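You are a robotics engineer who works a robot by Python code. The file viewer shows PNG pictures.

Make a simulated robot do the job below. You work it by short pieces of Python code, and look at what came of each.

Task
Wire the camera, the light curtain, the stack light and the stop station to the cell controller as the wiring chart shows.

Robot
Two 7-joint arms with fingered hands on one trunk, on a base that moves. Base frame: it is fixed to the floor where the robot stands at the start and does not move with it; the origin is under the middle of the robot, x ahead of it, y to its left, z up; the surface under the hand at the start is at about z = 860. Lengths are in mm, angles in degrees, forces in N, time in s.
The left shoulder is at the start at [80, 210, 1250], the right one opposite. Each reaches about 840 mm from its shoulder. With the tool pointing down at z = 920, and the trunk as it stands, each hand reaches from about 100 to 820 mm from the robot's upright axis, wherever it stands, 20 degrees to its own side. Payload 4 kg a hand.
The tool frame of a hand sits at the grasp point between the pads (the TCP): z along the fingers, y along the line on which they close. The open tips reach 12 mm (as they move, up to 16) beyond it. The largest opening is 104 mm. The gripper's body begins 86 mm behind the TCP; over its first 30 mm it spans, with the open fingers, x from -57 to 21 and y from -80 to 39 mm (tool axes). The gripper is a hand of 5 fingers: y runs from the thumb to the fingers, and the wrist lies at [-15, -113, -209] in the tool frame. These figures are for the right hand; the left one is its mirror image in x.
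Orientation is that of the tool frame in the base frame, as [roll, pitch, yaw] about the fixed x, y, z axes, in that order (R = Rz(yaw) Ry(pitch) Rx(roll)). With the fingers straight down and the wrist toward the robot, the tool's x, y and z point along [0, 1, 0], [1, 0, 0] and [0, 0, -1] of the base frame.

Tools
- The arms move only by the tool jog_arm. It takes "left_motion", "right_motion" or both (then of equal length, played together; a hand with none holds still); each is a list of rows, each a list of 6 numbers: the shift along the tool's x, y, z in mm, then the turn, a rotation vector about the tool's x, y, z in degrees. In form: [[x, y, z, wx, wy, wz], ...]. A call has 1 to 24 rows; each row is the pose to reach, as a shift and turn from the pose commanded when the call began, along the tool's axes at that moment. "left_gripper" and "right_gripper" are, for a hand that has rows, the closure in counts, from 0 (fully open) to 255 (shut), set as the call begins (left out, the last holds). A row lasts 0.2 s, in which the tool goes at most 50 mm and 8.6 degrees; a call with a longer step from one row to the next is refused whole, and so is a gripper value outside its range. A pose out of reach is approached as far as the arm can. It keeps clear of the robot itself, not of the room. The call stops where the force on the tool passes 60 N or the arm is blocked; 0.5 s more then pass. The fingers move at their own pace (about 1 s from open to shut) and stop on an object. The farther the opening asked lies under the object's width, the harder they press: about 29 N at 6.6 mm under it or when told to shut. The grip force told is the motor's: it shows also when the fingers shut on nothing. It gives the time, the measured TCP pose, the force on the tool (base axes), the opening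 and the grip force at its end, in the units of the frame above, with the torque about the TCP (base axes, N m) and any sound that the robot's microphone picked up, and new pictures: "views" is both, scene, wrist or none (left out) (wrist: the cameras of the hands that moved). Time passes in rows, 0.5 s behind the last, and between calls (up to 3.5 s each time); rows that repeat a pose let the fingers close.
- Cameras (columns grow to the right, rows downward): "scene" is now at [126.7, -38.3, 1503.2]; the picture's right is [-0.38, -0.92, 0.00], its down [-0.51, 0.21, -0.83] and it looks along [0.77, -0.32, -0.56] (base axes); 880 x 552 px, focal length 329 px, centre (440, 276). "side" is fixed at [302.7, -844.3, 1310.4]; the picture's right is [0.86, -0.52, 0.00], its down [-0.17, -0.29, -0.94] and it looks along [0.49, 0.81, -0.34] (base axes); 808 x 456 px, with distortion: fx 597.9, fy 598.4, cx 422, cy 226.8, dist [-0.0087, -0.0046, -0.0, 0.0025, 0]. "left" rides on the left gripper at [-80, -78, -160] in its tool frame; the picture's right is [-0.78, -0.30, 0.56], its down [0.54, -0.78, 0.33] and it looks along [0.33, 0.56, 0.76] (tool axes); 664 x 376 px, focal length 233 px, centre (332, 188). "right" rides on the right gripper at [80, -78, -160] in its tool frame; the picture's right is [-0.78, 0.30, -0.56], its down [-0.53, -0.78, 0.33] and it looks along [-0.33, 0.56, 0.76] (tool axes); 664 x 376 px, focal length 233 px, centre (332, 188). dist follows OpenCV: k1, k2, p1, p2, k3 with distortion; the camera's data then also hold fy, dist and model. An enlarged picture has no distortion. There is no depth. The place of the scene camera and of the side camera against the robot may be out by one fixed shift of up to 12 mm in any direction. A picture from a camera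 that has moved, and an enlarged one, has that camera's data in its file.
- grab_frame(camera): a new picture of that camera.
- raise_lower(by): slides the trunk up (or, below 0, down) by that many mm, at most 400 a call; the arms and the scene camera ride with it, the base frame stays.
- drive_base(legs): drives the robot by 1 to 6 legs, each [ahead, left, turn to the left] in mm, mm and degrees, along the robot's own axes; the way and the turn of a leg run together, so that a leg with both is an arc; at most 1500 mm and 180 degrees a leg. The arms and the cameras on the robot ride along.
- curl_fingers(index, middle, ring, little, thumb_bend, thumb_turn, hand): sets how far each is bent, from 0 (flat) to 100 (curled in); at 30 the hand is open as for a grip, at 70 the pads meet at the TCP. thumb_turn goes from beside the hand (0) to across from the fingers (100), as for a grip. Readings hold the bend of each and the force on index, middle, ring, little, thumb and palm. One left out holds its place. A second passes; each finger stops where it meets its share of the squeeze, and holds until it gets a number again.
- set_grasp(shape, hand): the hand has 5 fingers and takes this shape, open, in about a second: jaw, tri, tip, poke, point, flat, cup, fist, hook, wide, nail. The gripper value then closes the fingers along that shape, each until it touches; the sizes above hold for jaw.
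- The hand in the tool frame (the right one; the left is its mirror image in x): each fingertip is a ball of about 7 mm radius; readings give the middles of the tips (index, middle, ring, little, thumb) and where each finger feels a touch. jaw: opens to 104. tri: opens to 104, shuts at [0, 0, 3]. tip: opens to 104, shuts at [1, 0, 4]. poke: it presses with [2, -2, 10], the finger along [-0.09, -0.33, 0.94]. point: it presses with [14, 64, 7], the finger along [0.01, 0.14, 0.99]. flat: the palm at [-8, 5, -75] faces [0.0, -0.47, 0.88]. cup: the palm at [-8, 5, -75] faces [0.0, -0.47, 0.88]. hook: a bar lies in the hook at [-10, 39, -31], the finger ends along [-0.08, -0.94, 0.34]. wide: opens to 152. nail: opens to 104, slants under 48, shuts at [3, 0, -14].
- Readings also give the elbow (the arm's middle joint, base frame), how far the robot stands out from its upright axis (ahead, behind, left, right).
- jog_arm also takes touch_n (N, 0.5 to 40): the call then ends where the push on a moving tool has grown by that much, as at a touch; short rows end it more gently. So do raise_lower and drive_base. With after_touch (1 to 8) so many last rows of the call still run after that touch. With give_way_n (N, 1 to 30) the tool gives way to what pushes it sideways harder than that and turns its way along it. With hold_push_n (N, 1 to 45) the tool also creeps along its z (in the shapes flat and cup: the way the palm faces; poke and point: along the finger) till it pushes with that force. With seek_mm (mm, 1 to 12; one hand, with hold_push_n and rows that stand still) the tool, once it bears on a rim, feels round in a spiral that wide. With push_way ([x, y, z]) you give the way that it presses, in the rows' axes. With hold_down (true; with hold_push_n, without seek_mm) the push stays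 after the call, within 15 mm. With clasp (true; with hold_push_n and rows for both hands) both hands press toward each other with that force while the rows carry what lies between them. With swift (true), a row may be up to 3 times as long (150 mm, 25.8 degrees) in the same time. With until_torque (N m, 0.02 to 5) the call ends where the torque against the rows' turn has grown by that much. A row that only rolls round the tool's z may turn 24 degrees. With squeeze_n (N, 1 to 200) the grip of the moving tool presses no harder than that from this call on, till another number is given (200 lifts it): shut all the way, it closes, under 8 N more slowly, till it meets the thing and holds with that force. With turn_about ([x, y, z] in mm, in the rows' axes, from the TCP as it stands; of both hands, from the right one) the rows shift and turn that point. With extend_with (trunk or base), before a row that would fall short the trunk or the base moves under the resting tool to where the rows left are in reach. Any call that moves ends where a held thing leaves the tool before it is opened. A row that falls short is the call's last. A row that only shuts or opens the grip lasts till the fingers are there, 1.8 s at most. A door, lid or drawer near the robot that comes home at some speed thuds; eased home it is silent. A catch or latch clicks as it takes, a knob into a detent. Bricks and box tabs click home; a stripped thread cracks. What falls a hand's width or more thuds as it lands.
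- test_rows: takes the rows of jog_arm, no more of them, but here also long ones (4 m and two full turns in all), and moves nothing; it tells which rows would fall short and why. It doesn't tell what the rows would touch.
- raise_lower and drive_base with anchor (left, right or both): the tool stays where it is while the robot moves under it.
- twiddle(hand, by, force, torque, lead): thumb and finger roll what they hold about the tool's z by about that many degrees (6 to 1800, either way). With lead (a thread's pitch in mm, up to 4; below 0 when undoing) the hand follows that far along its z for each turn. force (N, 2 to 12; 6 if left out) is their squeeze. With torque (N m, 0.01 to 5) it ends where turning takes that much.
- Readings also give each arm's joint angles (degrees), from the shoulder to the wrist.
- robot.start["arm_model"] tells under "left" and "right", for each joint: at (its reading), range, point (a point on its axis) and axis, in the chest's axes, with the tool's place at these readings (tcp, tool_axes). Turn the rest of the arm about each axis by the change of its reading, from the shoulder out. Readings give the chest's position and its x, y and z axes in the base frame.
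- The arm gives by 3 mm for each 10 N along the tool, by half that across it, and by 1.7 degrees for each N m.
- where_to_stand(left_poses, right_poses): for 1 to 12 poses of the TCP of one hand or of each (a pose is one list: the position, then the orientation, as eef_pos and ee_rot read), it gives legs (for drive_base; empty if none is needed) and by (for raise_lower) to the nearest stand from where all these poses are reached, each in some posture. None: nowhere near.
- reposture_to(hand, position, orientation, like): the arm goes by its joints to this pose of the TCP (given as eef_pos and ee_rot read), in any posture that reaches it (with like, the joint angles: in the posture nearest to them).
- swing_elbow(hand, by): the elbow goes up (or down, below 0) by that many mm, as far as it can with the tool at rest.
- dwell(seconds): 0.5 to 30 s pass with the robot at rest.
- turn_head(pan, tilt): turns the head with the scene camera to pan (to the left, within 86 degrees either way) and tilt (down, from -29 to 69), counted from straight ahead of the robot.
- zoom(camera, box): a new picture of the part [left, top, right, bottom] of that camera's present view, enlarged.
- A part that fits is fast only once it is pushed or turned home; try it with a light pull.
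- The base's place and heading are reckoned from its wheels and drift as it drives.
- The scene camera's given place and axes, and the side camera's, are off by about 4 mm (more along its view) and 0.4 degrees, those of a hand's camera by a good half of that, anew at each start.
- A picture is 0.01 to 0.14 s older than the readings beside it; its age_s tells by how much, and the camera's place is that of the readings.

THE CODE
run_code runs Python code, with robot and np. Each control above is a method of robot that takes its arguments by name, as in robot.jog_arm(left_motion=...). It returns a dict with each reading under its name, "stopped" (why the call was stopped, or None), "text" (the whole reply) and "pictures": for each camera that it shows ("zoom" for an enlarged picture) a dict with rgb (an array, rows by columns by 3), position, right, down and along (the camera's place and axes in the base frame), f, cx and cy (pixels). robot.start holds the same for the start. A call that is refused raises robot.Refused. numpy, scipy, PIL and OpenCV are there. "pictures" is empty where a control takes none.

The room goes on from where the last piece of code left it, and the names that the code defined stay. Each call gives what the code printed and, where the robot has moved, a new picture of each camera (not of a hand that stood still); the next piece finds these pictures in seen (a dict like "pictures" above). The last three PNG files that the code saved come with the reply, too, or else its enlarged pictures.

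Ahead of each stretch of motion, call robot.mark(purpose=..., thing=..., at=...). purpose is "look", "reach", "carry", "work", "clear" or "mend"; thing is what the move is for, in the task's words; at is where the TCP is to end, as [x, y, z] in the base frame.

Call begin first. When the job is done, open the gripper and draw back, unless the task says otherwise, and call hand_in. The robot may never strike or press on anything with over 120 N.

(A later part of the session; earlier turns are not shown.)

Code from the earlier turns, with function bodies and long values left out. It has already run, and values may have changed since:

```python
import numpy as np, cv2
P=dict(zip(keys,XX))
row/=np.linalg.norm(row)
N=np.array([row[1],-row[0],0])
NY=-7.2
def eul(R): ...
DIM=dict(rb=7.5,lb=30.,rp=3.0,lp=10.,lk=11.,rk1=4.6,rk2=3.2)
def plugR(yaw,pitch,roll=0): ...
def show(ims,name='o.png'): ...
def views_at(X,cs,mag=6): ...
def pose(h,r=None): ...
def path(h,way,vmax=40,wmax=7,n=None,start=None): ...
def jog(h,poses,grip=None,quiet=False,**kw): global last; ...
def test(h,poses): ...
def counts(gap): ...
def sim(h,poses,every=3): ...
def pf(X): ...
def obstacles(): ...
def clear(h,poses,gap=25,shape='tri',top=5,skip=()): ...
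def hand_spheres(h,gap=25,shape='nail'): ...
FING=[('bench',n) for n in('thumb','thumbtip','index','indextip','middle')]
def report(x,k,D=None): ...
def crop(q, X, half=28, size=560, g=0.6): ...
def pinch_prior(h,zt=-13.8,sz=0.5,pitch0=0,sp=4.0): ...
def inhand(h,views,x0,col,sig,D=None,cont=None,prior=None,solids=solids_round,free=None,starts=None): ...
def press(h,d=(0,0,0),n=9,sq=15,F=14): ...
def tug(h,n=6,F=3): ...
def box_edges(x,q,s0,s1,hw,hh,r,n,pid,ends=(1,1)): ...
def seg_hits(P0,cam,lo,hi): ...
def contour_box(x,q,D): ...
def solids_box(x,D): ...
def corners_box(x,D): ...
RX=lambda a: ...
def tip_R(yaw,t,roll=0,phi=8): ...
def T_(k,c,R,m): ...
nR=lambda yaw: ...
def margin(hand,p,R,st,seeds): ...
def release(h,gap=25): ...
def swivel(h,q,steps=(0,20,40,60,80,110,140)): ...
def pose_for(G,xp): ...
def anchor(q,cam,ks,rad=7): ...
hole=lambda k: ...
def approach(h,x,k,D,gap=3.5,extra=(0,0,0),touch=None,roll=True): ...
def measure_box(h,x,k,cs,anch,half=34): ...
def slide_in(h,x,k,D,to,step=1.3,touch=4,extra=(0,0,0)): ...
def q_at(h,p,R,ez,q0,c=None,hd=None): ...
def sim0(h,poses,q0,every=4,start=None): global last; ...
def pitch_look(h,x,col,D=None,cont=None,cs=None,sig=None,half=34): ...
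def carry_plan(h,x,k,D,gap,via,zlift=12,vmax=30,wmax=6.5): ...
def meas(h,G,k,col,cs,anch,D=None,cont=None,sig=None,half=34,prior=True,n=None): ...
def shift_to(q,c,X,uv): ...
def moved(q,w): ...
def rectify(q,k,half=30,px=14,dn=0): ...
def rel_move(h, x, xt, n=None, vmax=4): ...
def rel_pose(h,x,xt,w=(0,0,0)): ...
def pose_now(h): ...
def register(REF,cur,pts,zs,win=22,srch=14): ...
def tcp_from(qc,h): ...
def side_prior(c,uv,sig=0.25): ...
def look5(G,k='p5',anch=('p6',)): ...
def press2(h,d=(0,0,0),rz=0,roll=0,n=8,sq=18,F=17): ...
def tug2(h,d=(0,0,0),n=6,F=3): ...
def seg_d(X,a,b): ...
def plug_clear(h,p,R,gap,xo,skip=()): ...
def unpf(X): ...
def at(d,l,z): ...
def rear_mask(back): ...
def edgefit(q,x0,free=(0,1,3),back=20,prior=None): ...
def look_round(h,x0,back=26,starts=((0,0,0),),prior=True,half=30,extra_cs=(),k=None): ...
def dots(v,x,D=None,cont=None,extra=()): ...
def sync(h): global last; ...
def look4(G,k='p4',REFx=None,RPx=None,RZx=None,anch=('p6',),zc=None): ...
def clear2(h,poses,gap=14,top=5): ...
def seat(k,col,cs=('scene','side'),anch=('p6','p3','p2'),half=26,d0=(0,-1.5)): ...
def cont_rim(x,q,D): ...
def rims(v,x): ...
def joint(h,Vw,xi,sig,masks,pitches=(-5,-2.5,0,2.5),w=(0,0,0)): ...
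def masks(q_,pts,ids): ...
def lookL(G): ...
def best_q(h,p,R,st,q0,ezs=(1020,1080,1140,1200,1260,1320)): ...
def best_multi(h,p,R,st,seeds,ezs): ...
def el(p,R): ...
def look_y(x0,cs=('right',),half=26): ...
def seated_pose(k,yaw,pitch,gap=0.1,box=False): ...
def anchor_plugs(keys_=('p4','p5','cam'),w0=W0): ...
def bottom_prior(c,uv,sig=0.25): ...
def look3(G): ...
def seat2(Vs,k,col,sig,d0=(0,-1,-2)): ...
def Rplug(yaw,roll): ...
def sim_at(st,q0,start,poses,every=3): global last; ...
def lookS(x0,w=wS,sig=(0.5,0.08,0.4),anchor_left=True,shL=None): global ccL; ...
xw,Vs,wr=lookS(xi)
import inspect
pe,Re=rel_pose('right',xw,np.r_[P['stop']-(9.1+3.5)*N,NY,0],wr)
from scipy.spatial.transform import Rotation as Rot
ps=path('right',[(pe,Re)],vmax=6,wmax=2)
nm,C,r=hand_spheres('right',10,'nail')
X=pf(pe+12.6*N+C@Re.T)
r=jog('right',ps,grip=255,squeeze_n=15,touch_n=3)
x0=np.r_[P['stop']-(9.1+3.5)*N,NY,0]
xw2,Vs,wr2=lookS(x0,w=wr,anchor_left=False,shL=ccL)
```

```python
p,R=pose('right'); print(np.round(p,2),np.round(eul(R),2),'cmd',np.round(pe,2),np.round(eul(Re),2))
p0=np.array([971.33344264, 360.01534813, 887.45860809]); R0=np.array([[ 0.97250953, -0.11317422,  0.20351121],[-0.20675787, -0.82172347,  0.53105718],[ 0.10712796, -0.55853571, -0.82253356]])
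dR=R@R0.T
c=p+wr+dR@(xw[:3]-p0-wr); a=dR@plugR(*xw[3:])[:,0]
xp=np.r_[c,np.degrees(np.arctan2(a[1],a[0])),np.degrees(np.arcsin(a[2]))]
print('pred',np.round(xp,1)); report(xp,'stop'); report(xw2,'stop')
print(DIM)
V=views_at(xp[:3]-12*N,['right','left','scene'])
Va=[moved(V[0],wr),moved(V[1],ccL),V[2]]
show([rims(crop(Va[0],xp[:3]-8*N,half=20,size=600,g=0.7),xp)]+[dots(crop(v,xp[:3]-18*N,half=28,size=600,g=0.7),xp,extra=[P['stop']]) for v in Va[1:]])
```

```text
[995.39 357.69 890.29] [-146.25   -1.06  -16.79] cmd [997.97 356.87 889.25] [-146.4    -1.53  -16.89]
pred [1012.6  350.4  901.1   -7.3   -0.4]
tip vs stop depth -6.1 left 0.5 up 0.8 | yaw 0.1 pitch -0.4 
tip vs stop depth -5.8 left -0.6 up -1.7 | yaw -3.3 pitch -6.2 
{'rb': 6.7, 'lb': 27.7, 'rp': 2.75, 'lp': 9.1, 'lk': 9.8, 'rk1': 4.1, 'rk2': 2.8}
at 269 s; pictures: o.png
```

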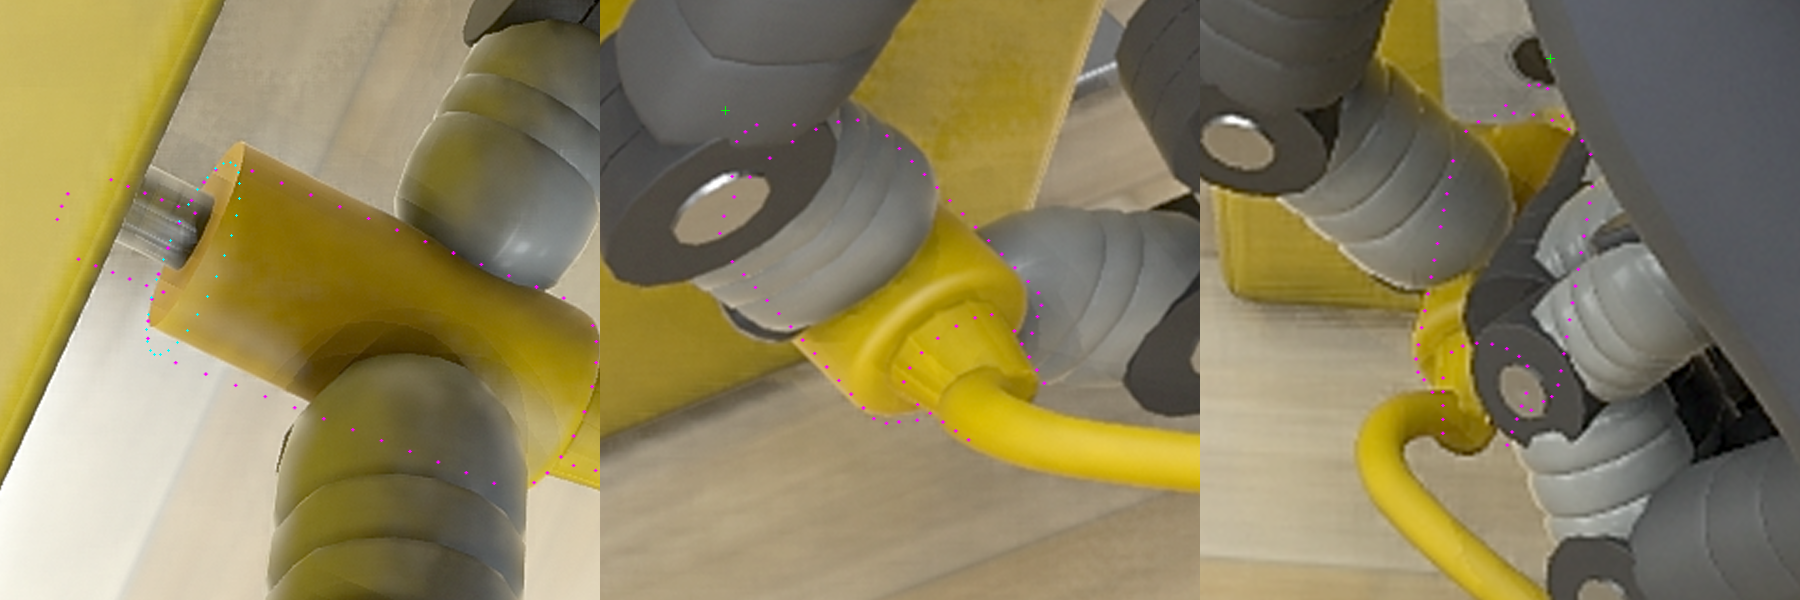

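```python
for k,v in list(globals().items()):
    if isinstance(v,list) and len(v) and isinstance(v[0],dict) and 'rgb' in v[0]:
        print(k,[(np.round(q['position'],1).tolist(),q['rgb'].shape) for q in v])
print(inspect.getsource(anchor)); print(ccL)
Vb=views_at(P['stop']+np.array([0,0,5.]),['left','scene','right'],mag=4)
show([dots(crop(moved(Vb[0],ccL),P['stop'],half=60,size=600,g=0.8),xw2,extra=[P['stop']]),dots(crop(Vb[1],P['stop'],half=60,size=600,g=0.8),xw2,extra=[P['stop']]),dots(crop(moved(Vb[2],wr),P['stop'],half=60,size=600,g=0.8),xw2,extra=[P['stop']])])
```

```text
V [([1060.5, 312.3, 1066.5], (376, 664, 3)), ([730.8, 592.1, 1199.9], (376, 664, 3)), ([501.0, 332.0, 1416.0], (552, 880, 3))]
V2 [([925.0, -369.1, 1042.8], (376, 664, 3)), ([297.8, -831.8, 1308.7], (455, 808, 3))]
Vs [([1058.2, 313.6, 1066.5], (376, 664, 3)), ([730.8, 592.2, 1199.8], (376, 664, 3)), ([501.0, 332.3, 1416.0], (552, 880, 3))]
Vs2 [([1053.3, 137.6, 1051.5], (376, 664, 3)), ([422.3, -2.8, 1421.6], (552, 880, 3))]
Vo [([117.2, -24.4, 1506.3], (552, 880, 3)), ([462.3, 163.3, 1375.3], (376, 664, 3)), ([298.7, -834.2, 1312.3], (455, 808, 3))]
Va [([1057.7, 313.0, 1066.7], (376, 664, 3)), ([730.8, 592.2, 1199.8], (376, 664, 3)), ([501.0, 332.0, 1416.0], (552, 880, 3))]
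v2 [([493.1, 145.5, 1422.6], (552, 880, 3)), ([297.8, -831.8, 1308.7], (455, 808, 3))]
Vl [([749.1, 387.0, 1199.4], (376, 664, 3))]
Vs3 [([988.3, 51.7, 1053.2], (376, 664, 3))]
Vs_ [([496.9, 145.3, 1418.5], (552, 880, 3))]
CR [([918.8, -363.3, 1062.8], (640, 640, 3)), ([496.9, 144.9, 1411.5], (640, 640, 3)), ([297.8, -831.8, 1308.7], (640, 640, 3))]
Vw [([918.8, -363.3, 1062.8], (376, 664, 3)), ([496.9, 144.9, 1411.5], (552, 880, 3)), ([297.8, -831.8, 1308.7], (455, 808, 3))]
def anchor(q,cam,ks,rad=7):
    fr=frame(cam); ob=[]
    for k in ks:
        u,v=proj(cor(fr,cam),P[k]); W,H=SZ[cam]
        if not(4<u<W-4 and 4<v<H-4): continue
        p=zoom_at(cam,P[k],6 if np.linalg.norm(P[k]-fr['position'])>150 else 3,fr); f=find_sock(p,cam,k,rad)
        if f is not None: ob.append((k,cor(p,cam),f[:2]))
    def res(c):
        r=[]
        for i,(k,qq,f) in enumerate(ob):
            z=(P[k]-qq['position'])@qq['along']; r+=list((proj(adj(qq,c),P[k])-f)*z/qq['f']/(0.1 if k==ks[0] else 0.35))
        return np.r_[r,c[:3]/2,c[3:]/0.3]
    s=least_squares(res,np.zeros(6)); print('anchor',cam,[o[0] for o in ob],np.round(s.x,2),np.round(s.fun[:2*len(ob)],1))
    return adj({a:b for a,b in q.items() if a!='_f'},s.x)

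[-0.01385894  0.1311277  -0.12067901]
at 269 s; pictures: o.png
```

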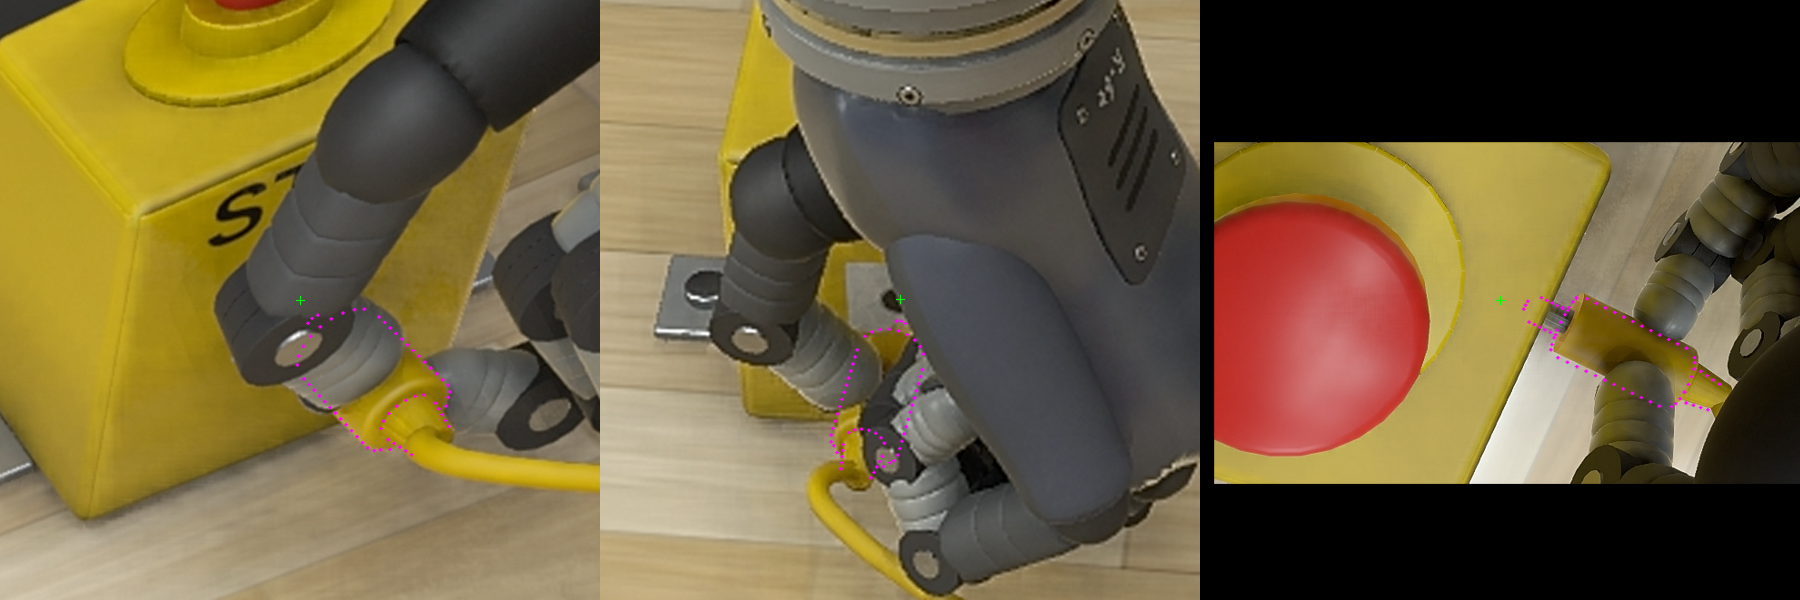

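```python
x0=np.r_[P['stop']-(9.1+2.5)*N,NY,0]
pe,Re=rel_pose('right',xw2,x0,wr2)
ps=path('right',[(pe,Re)],vmax=3,wmax=2)
print(np.round(pe,1),np.round(eul(Re),1),len(ps)); test('right',ps)
robot.mark(purpose='carry',thing='yellow lead plug to the stop station',at=[float(v) for v in pe])
r=jog('right',ps,touch_n=3)
sync('right'); print(np.round(pose('right')[0],1))
xw3,Vs,wr3=lookS(x0,w=wr2,anchor_left=False,shL=ccL)
print(wr3)
```

```text
[999.3 356.1 888.8] [-145.4   -7.2  -13.6] 6
every row is in reach
right fingertips at the last pose, as now bent (base frame): [[1000.0, 341.0, 895.0], [978.0, 329.0, 937.0], [961.0, 332.0, 941.0], [949.0, 333.0, 944.0], [1002.0, 357.0, 908.0]]
right t 270.6 stop None pos [1000.2, 355.9, 889.1] rot [-145.7, -7.3, -13.8] F [0.5, 0.5, -1.1] T [-0.04, 0.0, 0.02] gap 5.7 grip 15.1
   q [-3.9, 83.1, -90.9, 45.6, 77.9, -83.2, 153.0] elbow [764.6, 104.0, 1150.2] tips [2.7, 8.8, -12.7] [4.1, -11.7, -14.5] ff [13.9, 0.1, 0.1, 0.1, 13.8, 0.2] chest [393.6, 326.9, 1186.5]
   > right_touch: [[1.5, 4.7, -11.1], -, -, -, [3.6, -8.2, -12.1]]
   > right joints allow a turn about the tool's z of: [40.0, -240.0]
[1001.   355.1  888.8]
fit [1017.2  348.9  900.4   -7.1    1.3] [4.5 3.1 2.8] [[0.22, 0.31], [0.0, -0.01], [0.03, -0.21]] [0.25 0.23 0.37 0.17 0.65]
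tip vs stop depth -1.4 left -0.4 up 0.4 | yaw 0.2 pitch 1.3 
[-2.63076091  1.52674753  0.05091816]
at 271 s; pictures: scene, right, side, o.png
```

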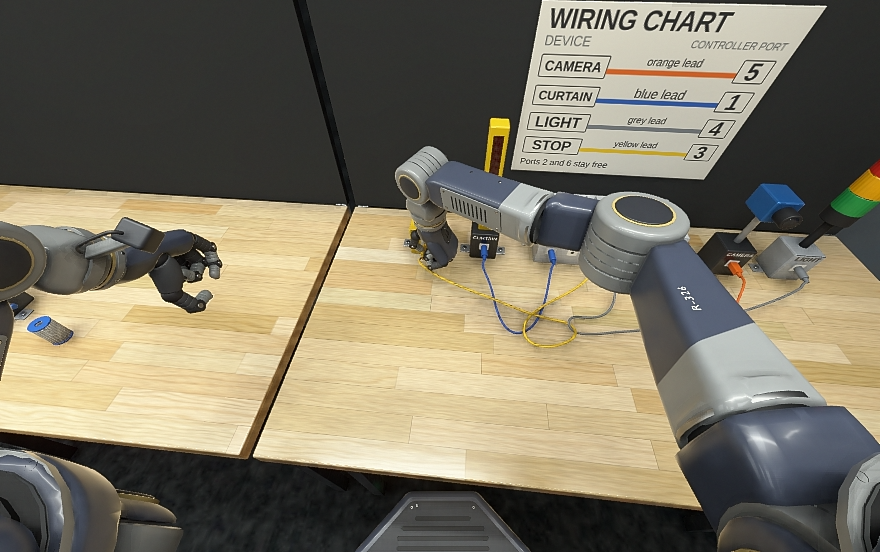

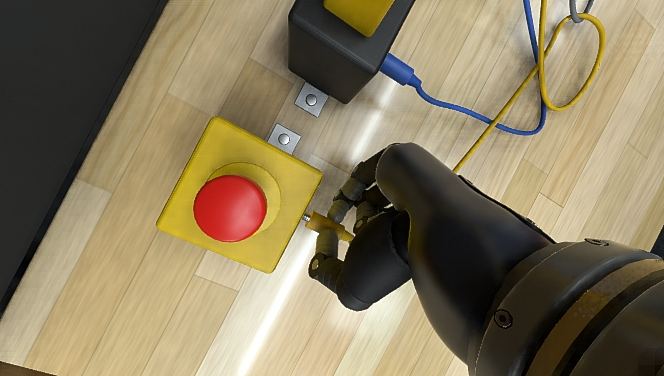

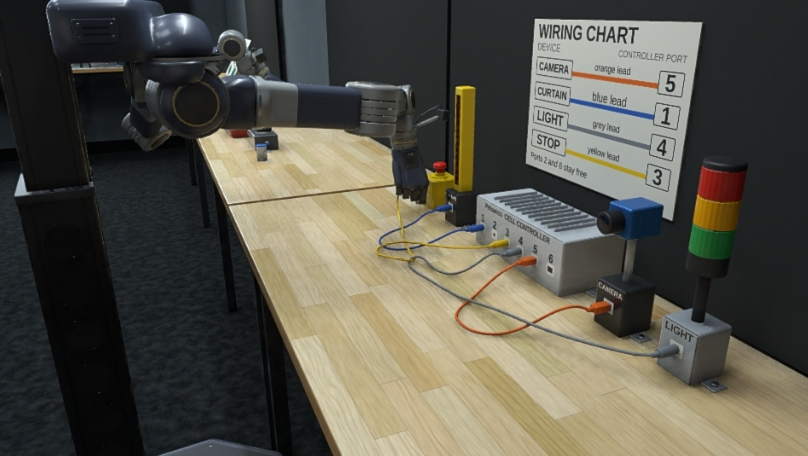

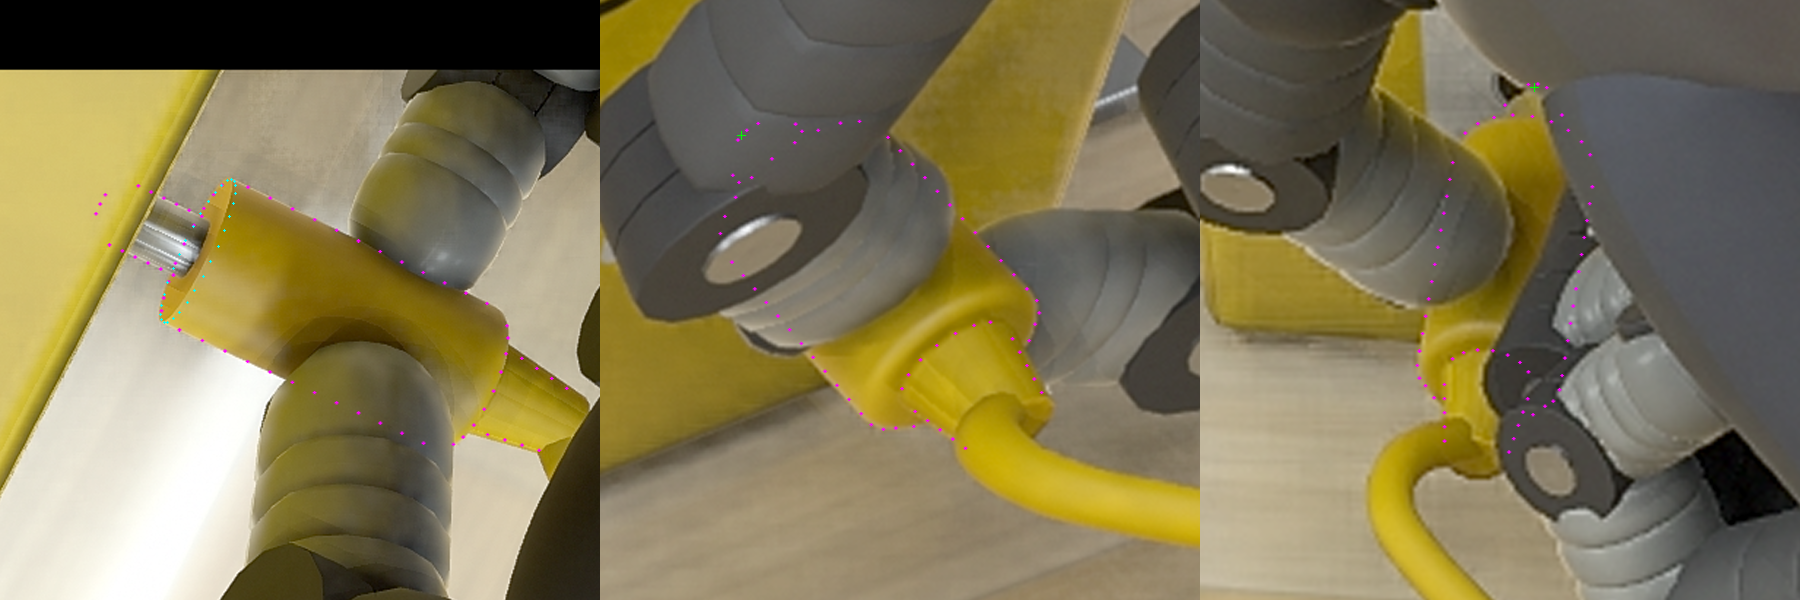

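```python
p,R=pose('right'); d=0.6*row+np.array([0,0,-0.4])
ps=[(p+d*min(1,(i+1)/1)+N*(0.3+1.2*i),R) for i in range(8)]
robot.mark(purpose='work',thing='yellow lead plug into the stop station socket',at=[float(v) for v in p+10.5*N])
r=jog('right',ps,touch_n=4)
sync('right'); dd=pose('right')[0]-p; print('adv',np.round([dd@N,dd@row,dd[2]],1))
x0=xw3.copy(); x0[:3]+=dd
xw4,Vs,wr4=lookS(x0,w=wr3,anchor_left=False,shL=ccL)
```

```text
right t 272.8 stop stopped in row 7 (right hand): the force on the tool changed by as much as was asked; the commanded pose now lies on the row's line, as far along as the tool got pos [1005.1, 356.1, 887.8] rot [-145.7, -7.3, -13.8] F [-2.0, 0.3, -0.2] T [0.01, -0.07, -0.01] gap 5.7 grip 15.2
   q [-4.7, 82.9, -90.6, 43.8, 77.8, -83.1, 151.9] elbow [762.6, 109.2, 1149.4] tips [2.8, 8.4, -12.7] [1.7, -12.1, -14.9] ff [14.7, 0.1, 0.1, 0.0, 14.1, 0.1] chest [393.3, 327.0, 1186.5]
   > right_touch: [[1.9, 5.2, -10.9], -, -, -, [2.6, -8.6, -12.3]]
   > right joints allow a turn about the tool's z of: [40.0, -230.0]
   > stopped in row 7 (right hand): the force on the tool changed by as much as was asked; the commanded pose now lies on the row's line, as far along as the tool got
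adv [ 3.2  0.2 -1.4]
fit [1020.2  349.3  900.7   -6.8    4.7] [4.1 3.3 2.8] [[-0.76, 0.55], [0.02, 0.0], [-0.07, -0.08]] [0.25 0.23 0.36 0.18 0.62]
tip vs stop depth 1.5 left 0.5 up 1.2 | yaw 0.6 pitch 4.7
at 273 s; pictures: scene, right, side, o.png
```

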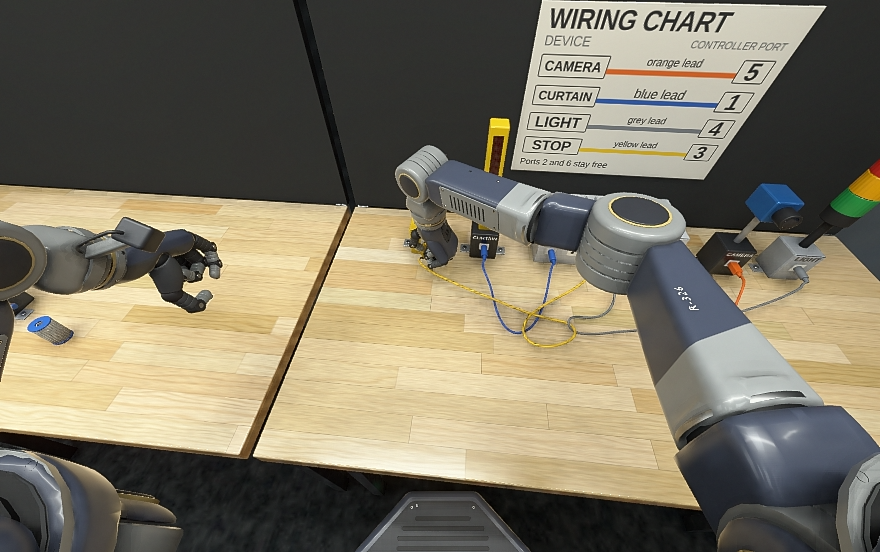

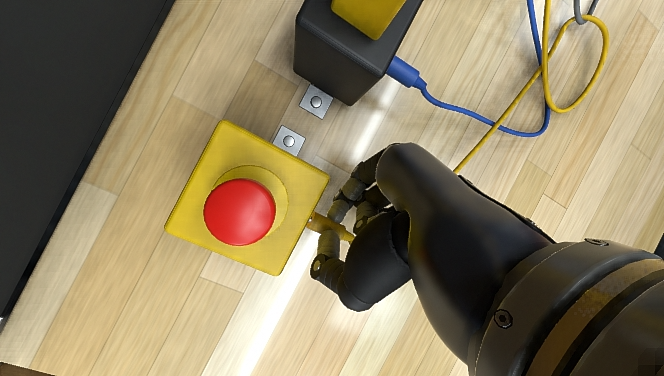

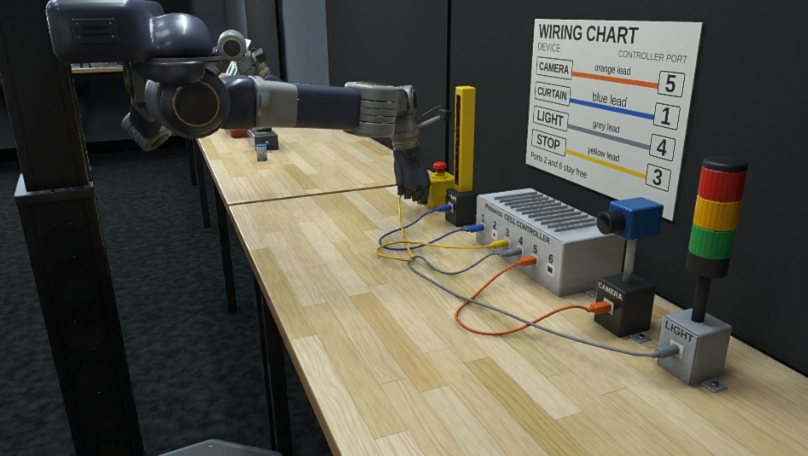

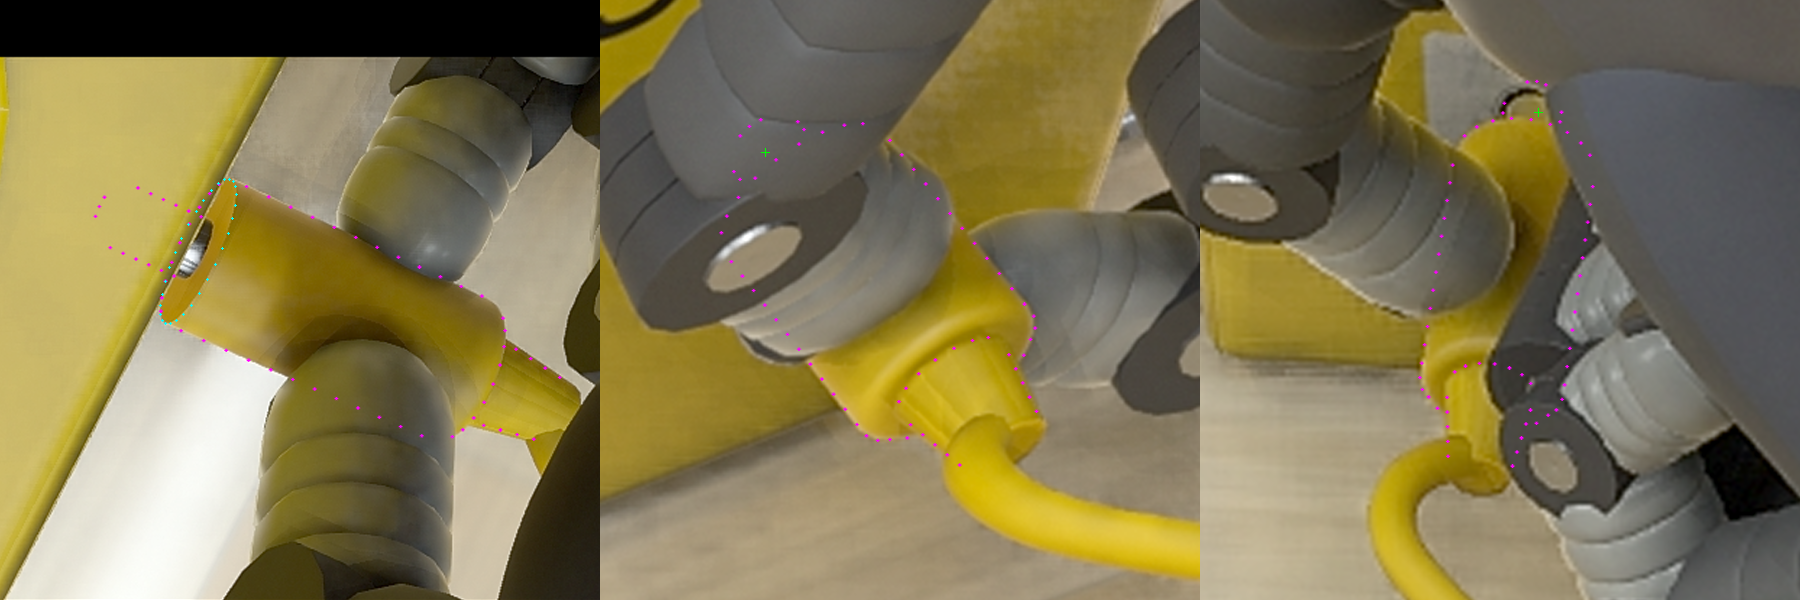

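```python
r=press2('right',d=0.9*row+np.array([0,0,2.0]),rz=2.5,n=10,sq=16,F=16)
print(r['text'][:1500])
sync('right')
x0=np.r_[P['stop']-0.5*N,NY,0]
xw5,Vs,wr5=lookS(x0,w=wr4,anchor_left=False,shL=ccL)
```

```text
right t 275.0 stop None pos [1012.2, 356.1, 888.4] rot [-145.4, -6.1, -15.5] F [-14.8, -2.9, 0.5] T [-0.02, -0.11, -0.12] gap 6.1 grip 16.0
   q [-7.3, 83.0, -89.4, 37.2, 78.7, -83.8, 149.3] elbow [763.1, 124.4, 1149.9] tips [2.8, 8.4, -12.7] [1.6, -12.5, -15.3] ff [17.1, 0.1, 0.0, 0.1, 14.6, 0.0] chest [391.7, 327.1, 1185.2]
   > left_mean force: [0.37, -0.06, 0.12]
   > right_mean force: [-12.33, -1.48, -0.09]
   > right_touch: [[2.0, 5.8, -10.9], -, -, -, [1.9, -6.4, -12.0]]
   > right joints allow a turn about the tool's z of: [20.0, -220.0]
   > heard: snap
advance [7.8 2.2 1. ]
t: 275.0
left_eef_pos: [804.5, 652.7, 1030.5]
left_ee_rot: [179.8, 10.4, 95.2]
left_contact_force: [-1.0, -0.1, -0.7]
left_mean force: [0.37, -0.06, 0.12]
left_ft_torque: [0.0, -0.01, -0.02]
left_finger_gap: 25.2
left_grip_force: 0.1
left_shape: nail
left_bend: [71.0, 93.0, 95.0, 96.0, 50.0, 100.0]
left_finger forces: [0.0, 0.0, 0.0, 0.1, 0.0, 0.0]
left_fingertips: [[-1.8, 20.7, -14.0], [9.1, -4.3, -46.7], [24.6, -7.3, -55.2], [37.3, -8.0, -62.0], [-3.2, -21.3, -15.0]]
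left_joint angles: [87.1, 62.5, -57.8, 119.8, 69.0, -92.1, 27.4]
left_elbow: [479.6, 795.6, 1037.6]
right_eef_pos: [1012.2, 356.1, 888.4]
right_ee_rot: [-145.4, -6.1, -15.5]
right_contact_force: [-14.8, -2.9, 0.5]
right_mean force: [-12.33, -1.48, -0.09]
right_ft_torque: [-0.02, -0.11, -0.12]
right_finger_gap: 6.1
right_grip_force: 16.0
right_shape: nail
right_bend: [75.0, 100.0, 100.0, 100.0, 50.0, 100.0]
right_finger forces: [17.1, 0.1, 0.0, 0.1, 14.6, 0.0]
right_fingertips: [[2.8, 8.4, -12.7], [-8.3, -2.7, -59.2], [-25.2, -4.4, -65.5], [-37.3, -6.5, -69.9], [1.6, -12.5, -15.3]]
right_touch: [[2.0, 5.8, -10.9], -, -, -, [1.9, -6.4, -12.0]]
right_joint angles: [-7.3, 83.0, -89.4, 37.2, 78.7, -83.8, 149.3]
right_elbow: [763.1, 124.4, 1149.9]
right joints allow a turn about the tool's z of: [20.0, -220.0]
trunk travel left (down, up): [-561.0, 279.0]
robot x, y, heading: [391.6, 326.7, -1.7]
stands out: [633.0, 270.0, 542.0, 281.0]
chest position: [391.7, 327.1, 1185.2]
chest axes: [[0.9996, -0.0296, 0.0], [0.02
fit [1026.8  348.8  901.    -7.7    0.5] [2.9 3.3 2.9] [[1.08, -0.73], [-0.02, 0.0], [-0.1, -0.31]] [0.26 0.24 0.41 0.24 0.66]
tip vs stop depth 8.2 left 0.7 up 0.8 | yaw -0.3 pitch 0.5
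at 275 s; pictures: scene, right, side, o.png
```

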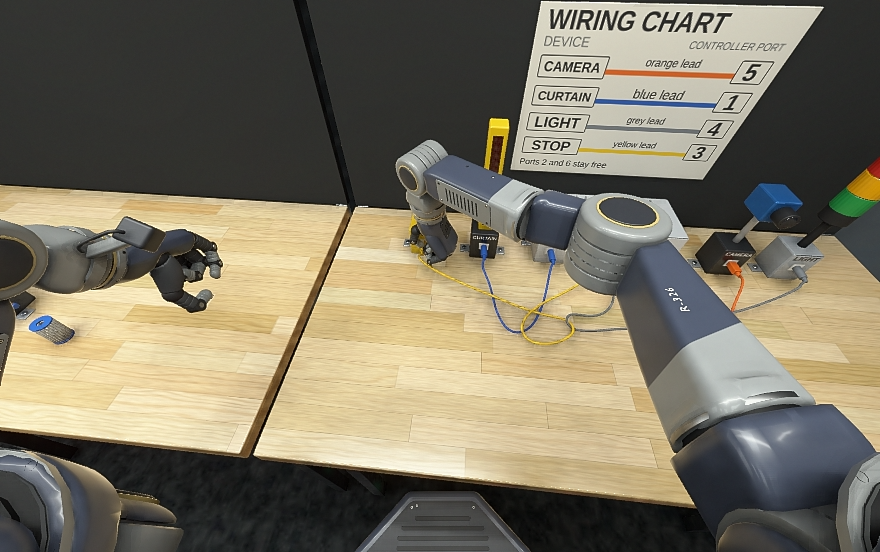

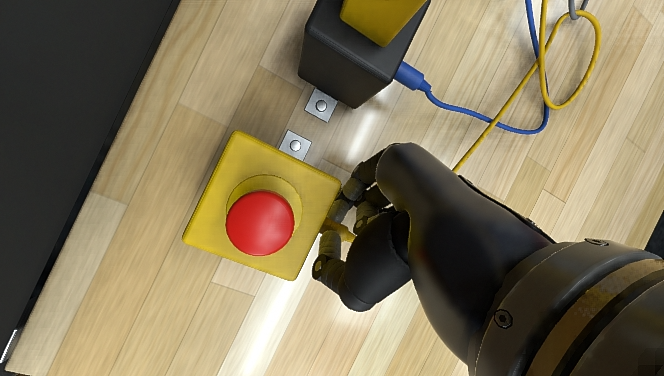

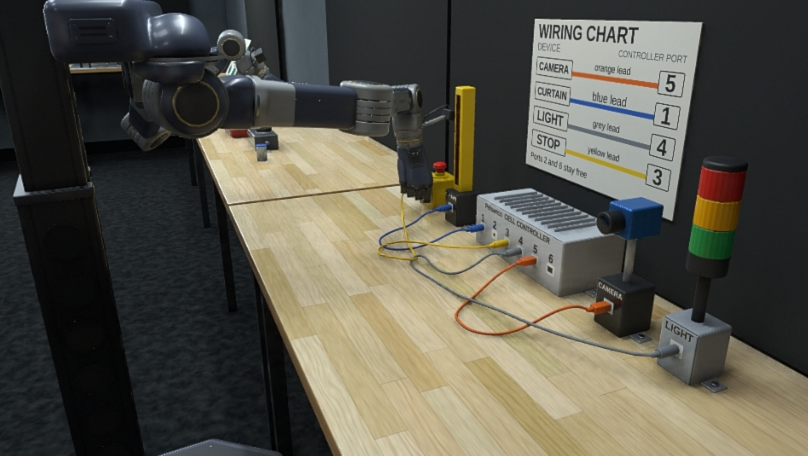

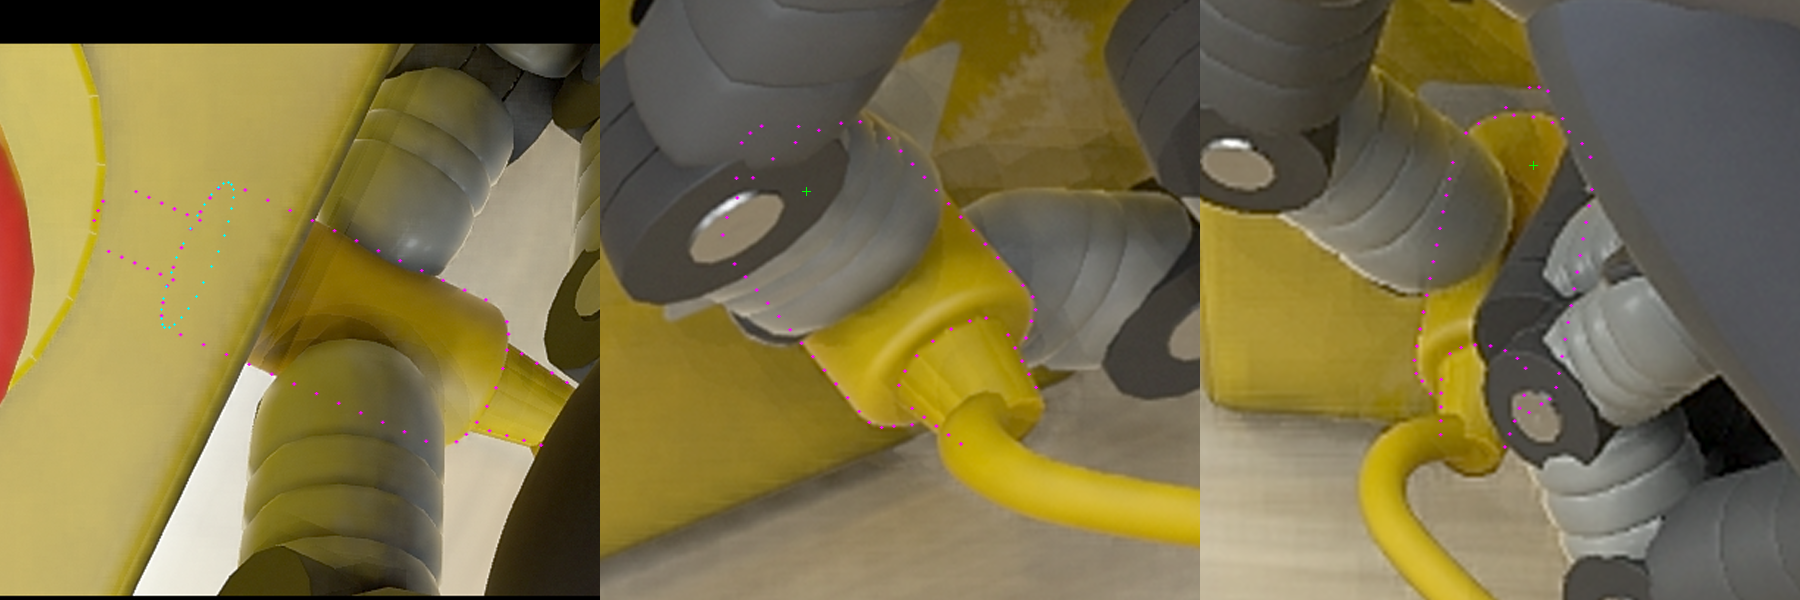

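```python
robot.mark(purpose='work',thing='light pull on the yellow plug at the stop station',at=[float(v) for v in pose('right')[0]-2*N])
r=tug2('right',d=-0.9*row+np.array([0,0,-0.5]))
sync('right')
xw6,Vs,wr6=lookS(x0,w=wr5,anchor_left=False,shL=ccL)
```

```text
right t 276.4 stop None pos [1010.0, 355.0, 890.2] rot [-145.3, -6.2, -15.7] F [3.9, 0.5, -0.3] T [0.01, 0.01, 0.07] gap 5.2 grip 16.9
   q [-5.7, 82.9, -89.1, 41.0, 77.9, -84.1, 151.6] elbow [762.8, 114.3, 1147.9] tips [4.8, 9.0, -13.1] [4.1, -13.4, -15.3] ff [16.5, 0.1, 0.1, 0.0, 17.0, 0.0] chest [395.8, 327.5, 1185.9]
   > left_mean force: [-0.22, -0.24, 0.04]
   > right_mean force: [5.9, 0.53, 1.34]
   > right_touch: [[1.2, 3.4, -10.1], -, -, -, [4.3, -7.8, -11.8]]
   > right joints allow a turn about the tool's z of: [30.0, -230.0]
moved [-4.  -1.1  0.4]
fit [1026.3  348.9  900.8   -8.3   -1.7] [2.9 3.2 2.6] [[0.58, -0.37], [-0.01, -0.01], [-0.06, 0.16]] [0.26 0.24 0.4  0.22 0.65]
tip vs stop depth 7.7 left 0.6 up 0.3 | yaw -0.9 pitch -1.7
at 276 s; pictures: scene, right, side, o.png
```

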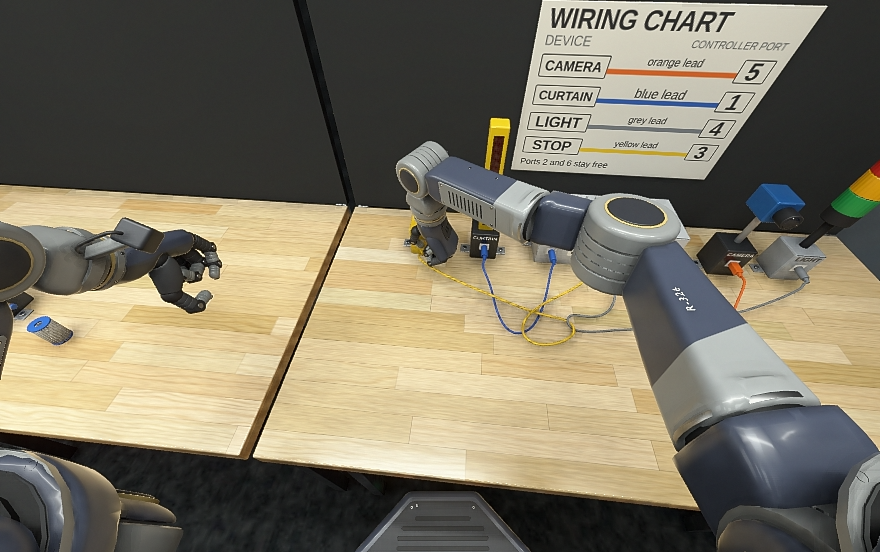

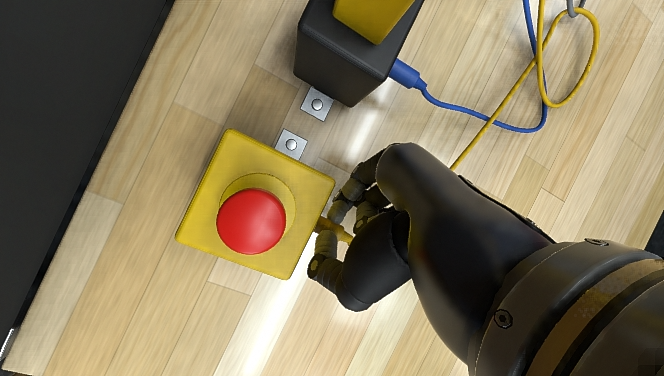

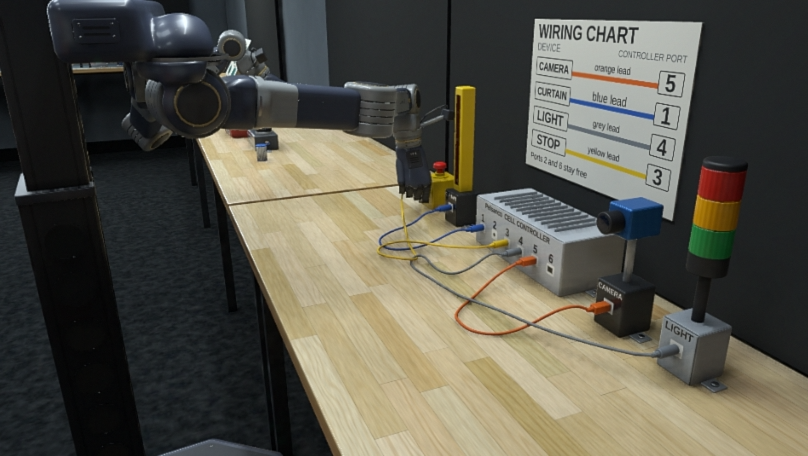

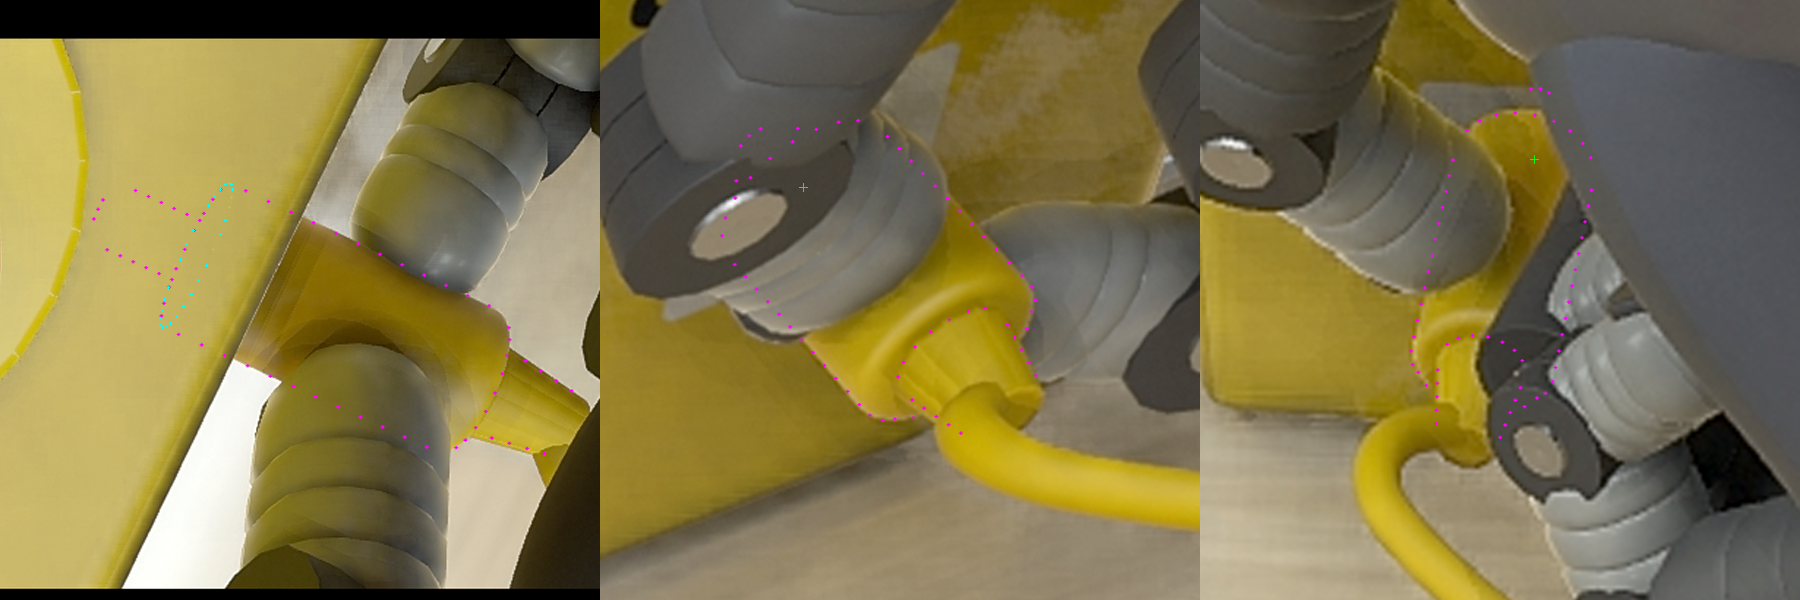

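```python
p,R=pose('right'); print(np.round(p,1),counts(20))
Rend=Rot.from_euler('xyz',[-160,-8,-15],degrees=True).as_matrix()
pend=np.array([815,130,1005.])
way=[(p-30*R[:,2]-6*N,R),(p-75*R[:,2]-60*N,R),(pend,Rend)]
ps=path('right',way,vmax=35,wmax=5)
print(len(ps)); test('right',ps); clear('right',ps,21,'nail',8,skip=())
cam=pend+Rend@np.array([80,-78,-160.]); rt=Rend@np.array([-0.78,0.30,-0.56]); dn=Rend@np.array([-0.53,-0.78,0.33]); al=Rend@np.array([-0.33,0.56,0.76])
for k in P:
    d=P[k]-cam; print(k,np.round(P[k]),np.round([332+233*d@rt/(d@al),188+233*d@dn/(d@al)]),round(np.linalg.norm(d)))
try: print(sim('right',ps))
except Exception as e: print(e)
```

```text
[1010.6  355.9  889.7] 206
13
every row is in reach
right fingertips at the last pose, as now bent (base frame): [[812.0, 116.0, 1014.0], [792.0, 116.0, 1059.0], [776.0, 121.0, 1063.0], [763.0, 123.0, 1067.0], [816.0, 136.0, 1023.0]]
clear: [(5.4, 0, 'stop', 'thumb'), (9.9, 0, 'stop', 'thumbtip'), (11.3, 0, 'stop', 'index'), (12.4, 0, 'stop', 'indextip'), (23.6, 0, 'btn', 'thumb'), (24.8, 3, 'column', 'camera'), (27.2, 0, 'bench', 'index'), (29.2, 1, 'curt', 'index')]
p1 [992.  75. 900.] [161. 137.] 320
p2 [986.  30. 900.] [182. 103.] 330
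p3 [981. -16. 900.] [202.  71.] 345
p4 [975. -61. 900.] [220.  42.] 365
p5 [ 969. -107.  900.] [237.  15.] 390
p6 [ 963. -152.  900.] [253. -11.] 418
stop [1028.  348.  900.] [-19. 426.] 393
curt [1011.  219.  900.] [ 79. 268.] 334
cam [ 944. -296.  900.] [296. -80.] 524
light [ 928. -425.  900.] [ 328. -131.] 633
oA_boot [758. 131. 868.] [337. 235.] 343
oB_boot [726. 155. 868.] [353. 256.] 356
yA_boot [671. 170. 867.] [383. 273.] 384
yB_boot [633. 172. 867.] [404. 280.] 405
bA_boot [ 723. -247.  867.] [403.  33.] 522
bB_boot [ 698. -216.  869.] [412.  52.] 507
gA_boot [ 832. -400.  867.] [368. -62.] 626
gB_boot [ 800. -427.  868.] [386. -64.] 651
scr_camR [ 969. -341.  866.] [286. -83.] 584
scr_lightR [ 952. -471.  866.] [ 316. -130.] 691
scr_lightL [ 958. -385.  870.] [ 300. -101.] 616
scr_camL [ 978. -258.  867.] [264. -49.] 520
scr_ctrlR [1021. -202.  866.] [223. -36.] 491
scr_curtR [1035.  174.  866.] [ 94. 215.] 366
scr_stopR [1051.  295.  870.] [ 15. 335.] 402
bB_c [ 716. -201.  868.] [402.  55.] 491
0 [ -5.  83. -89.  41.  78. -85. 151.] err 0.0 elbow [ 764.  114. 1150.] wrist [ 963.  339. 1129.]
3 [  7.  87. -87.  67.  80. -92. 164.] err 0.0 elbow [ 759.   50. 1171.] wrist [ 901.  315. 1178.]
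6 [  18.   91.  -86.   88.   83. -102.  172.] err 1.2 elbow [ 743.   -2. 1192.] wrist [ 832.  284. 1215.]
9 [  31.   91.  -81.  102.   84. -112.  172.] err 0.9 elbow [ 707.  -64. 1190.] wrist [ 791.  221. 1233.]
12 [  41.   92.  -81.  108.   84. -114.  169.] err 0.0 elbow [ 673. -102. 1194.] wrist [ 778.  176. 1236.]
None
at 276 s; pictures: scene, side
```

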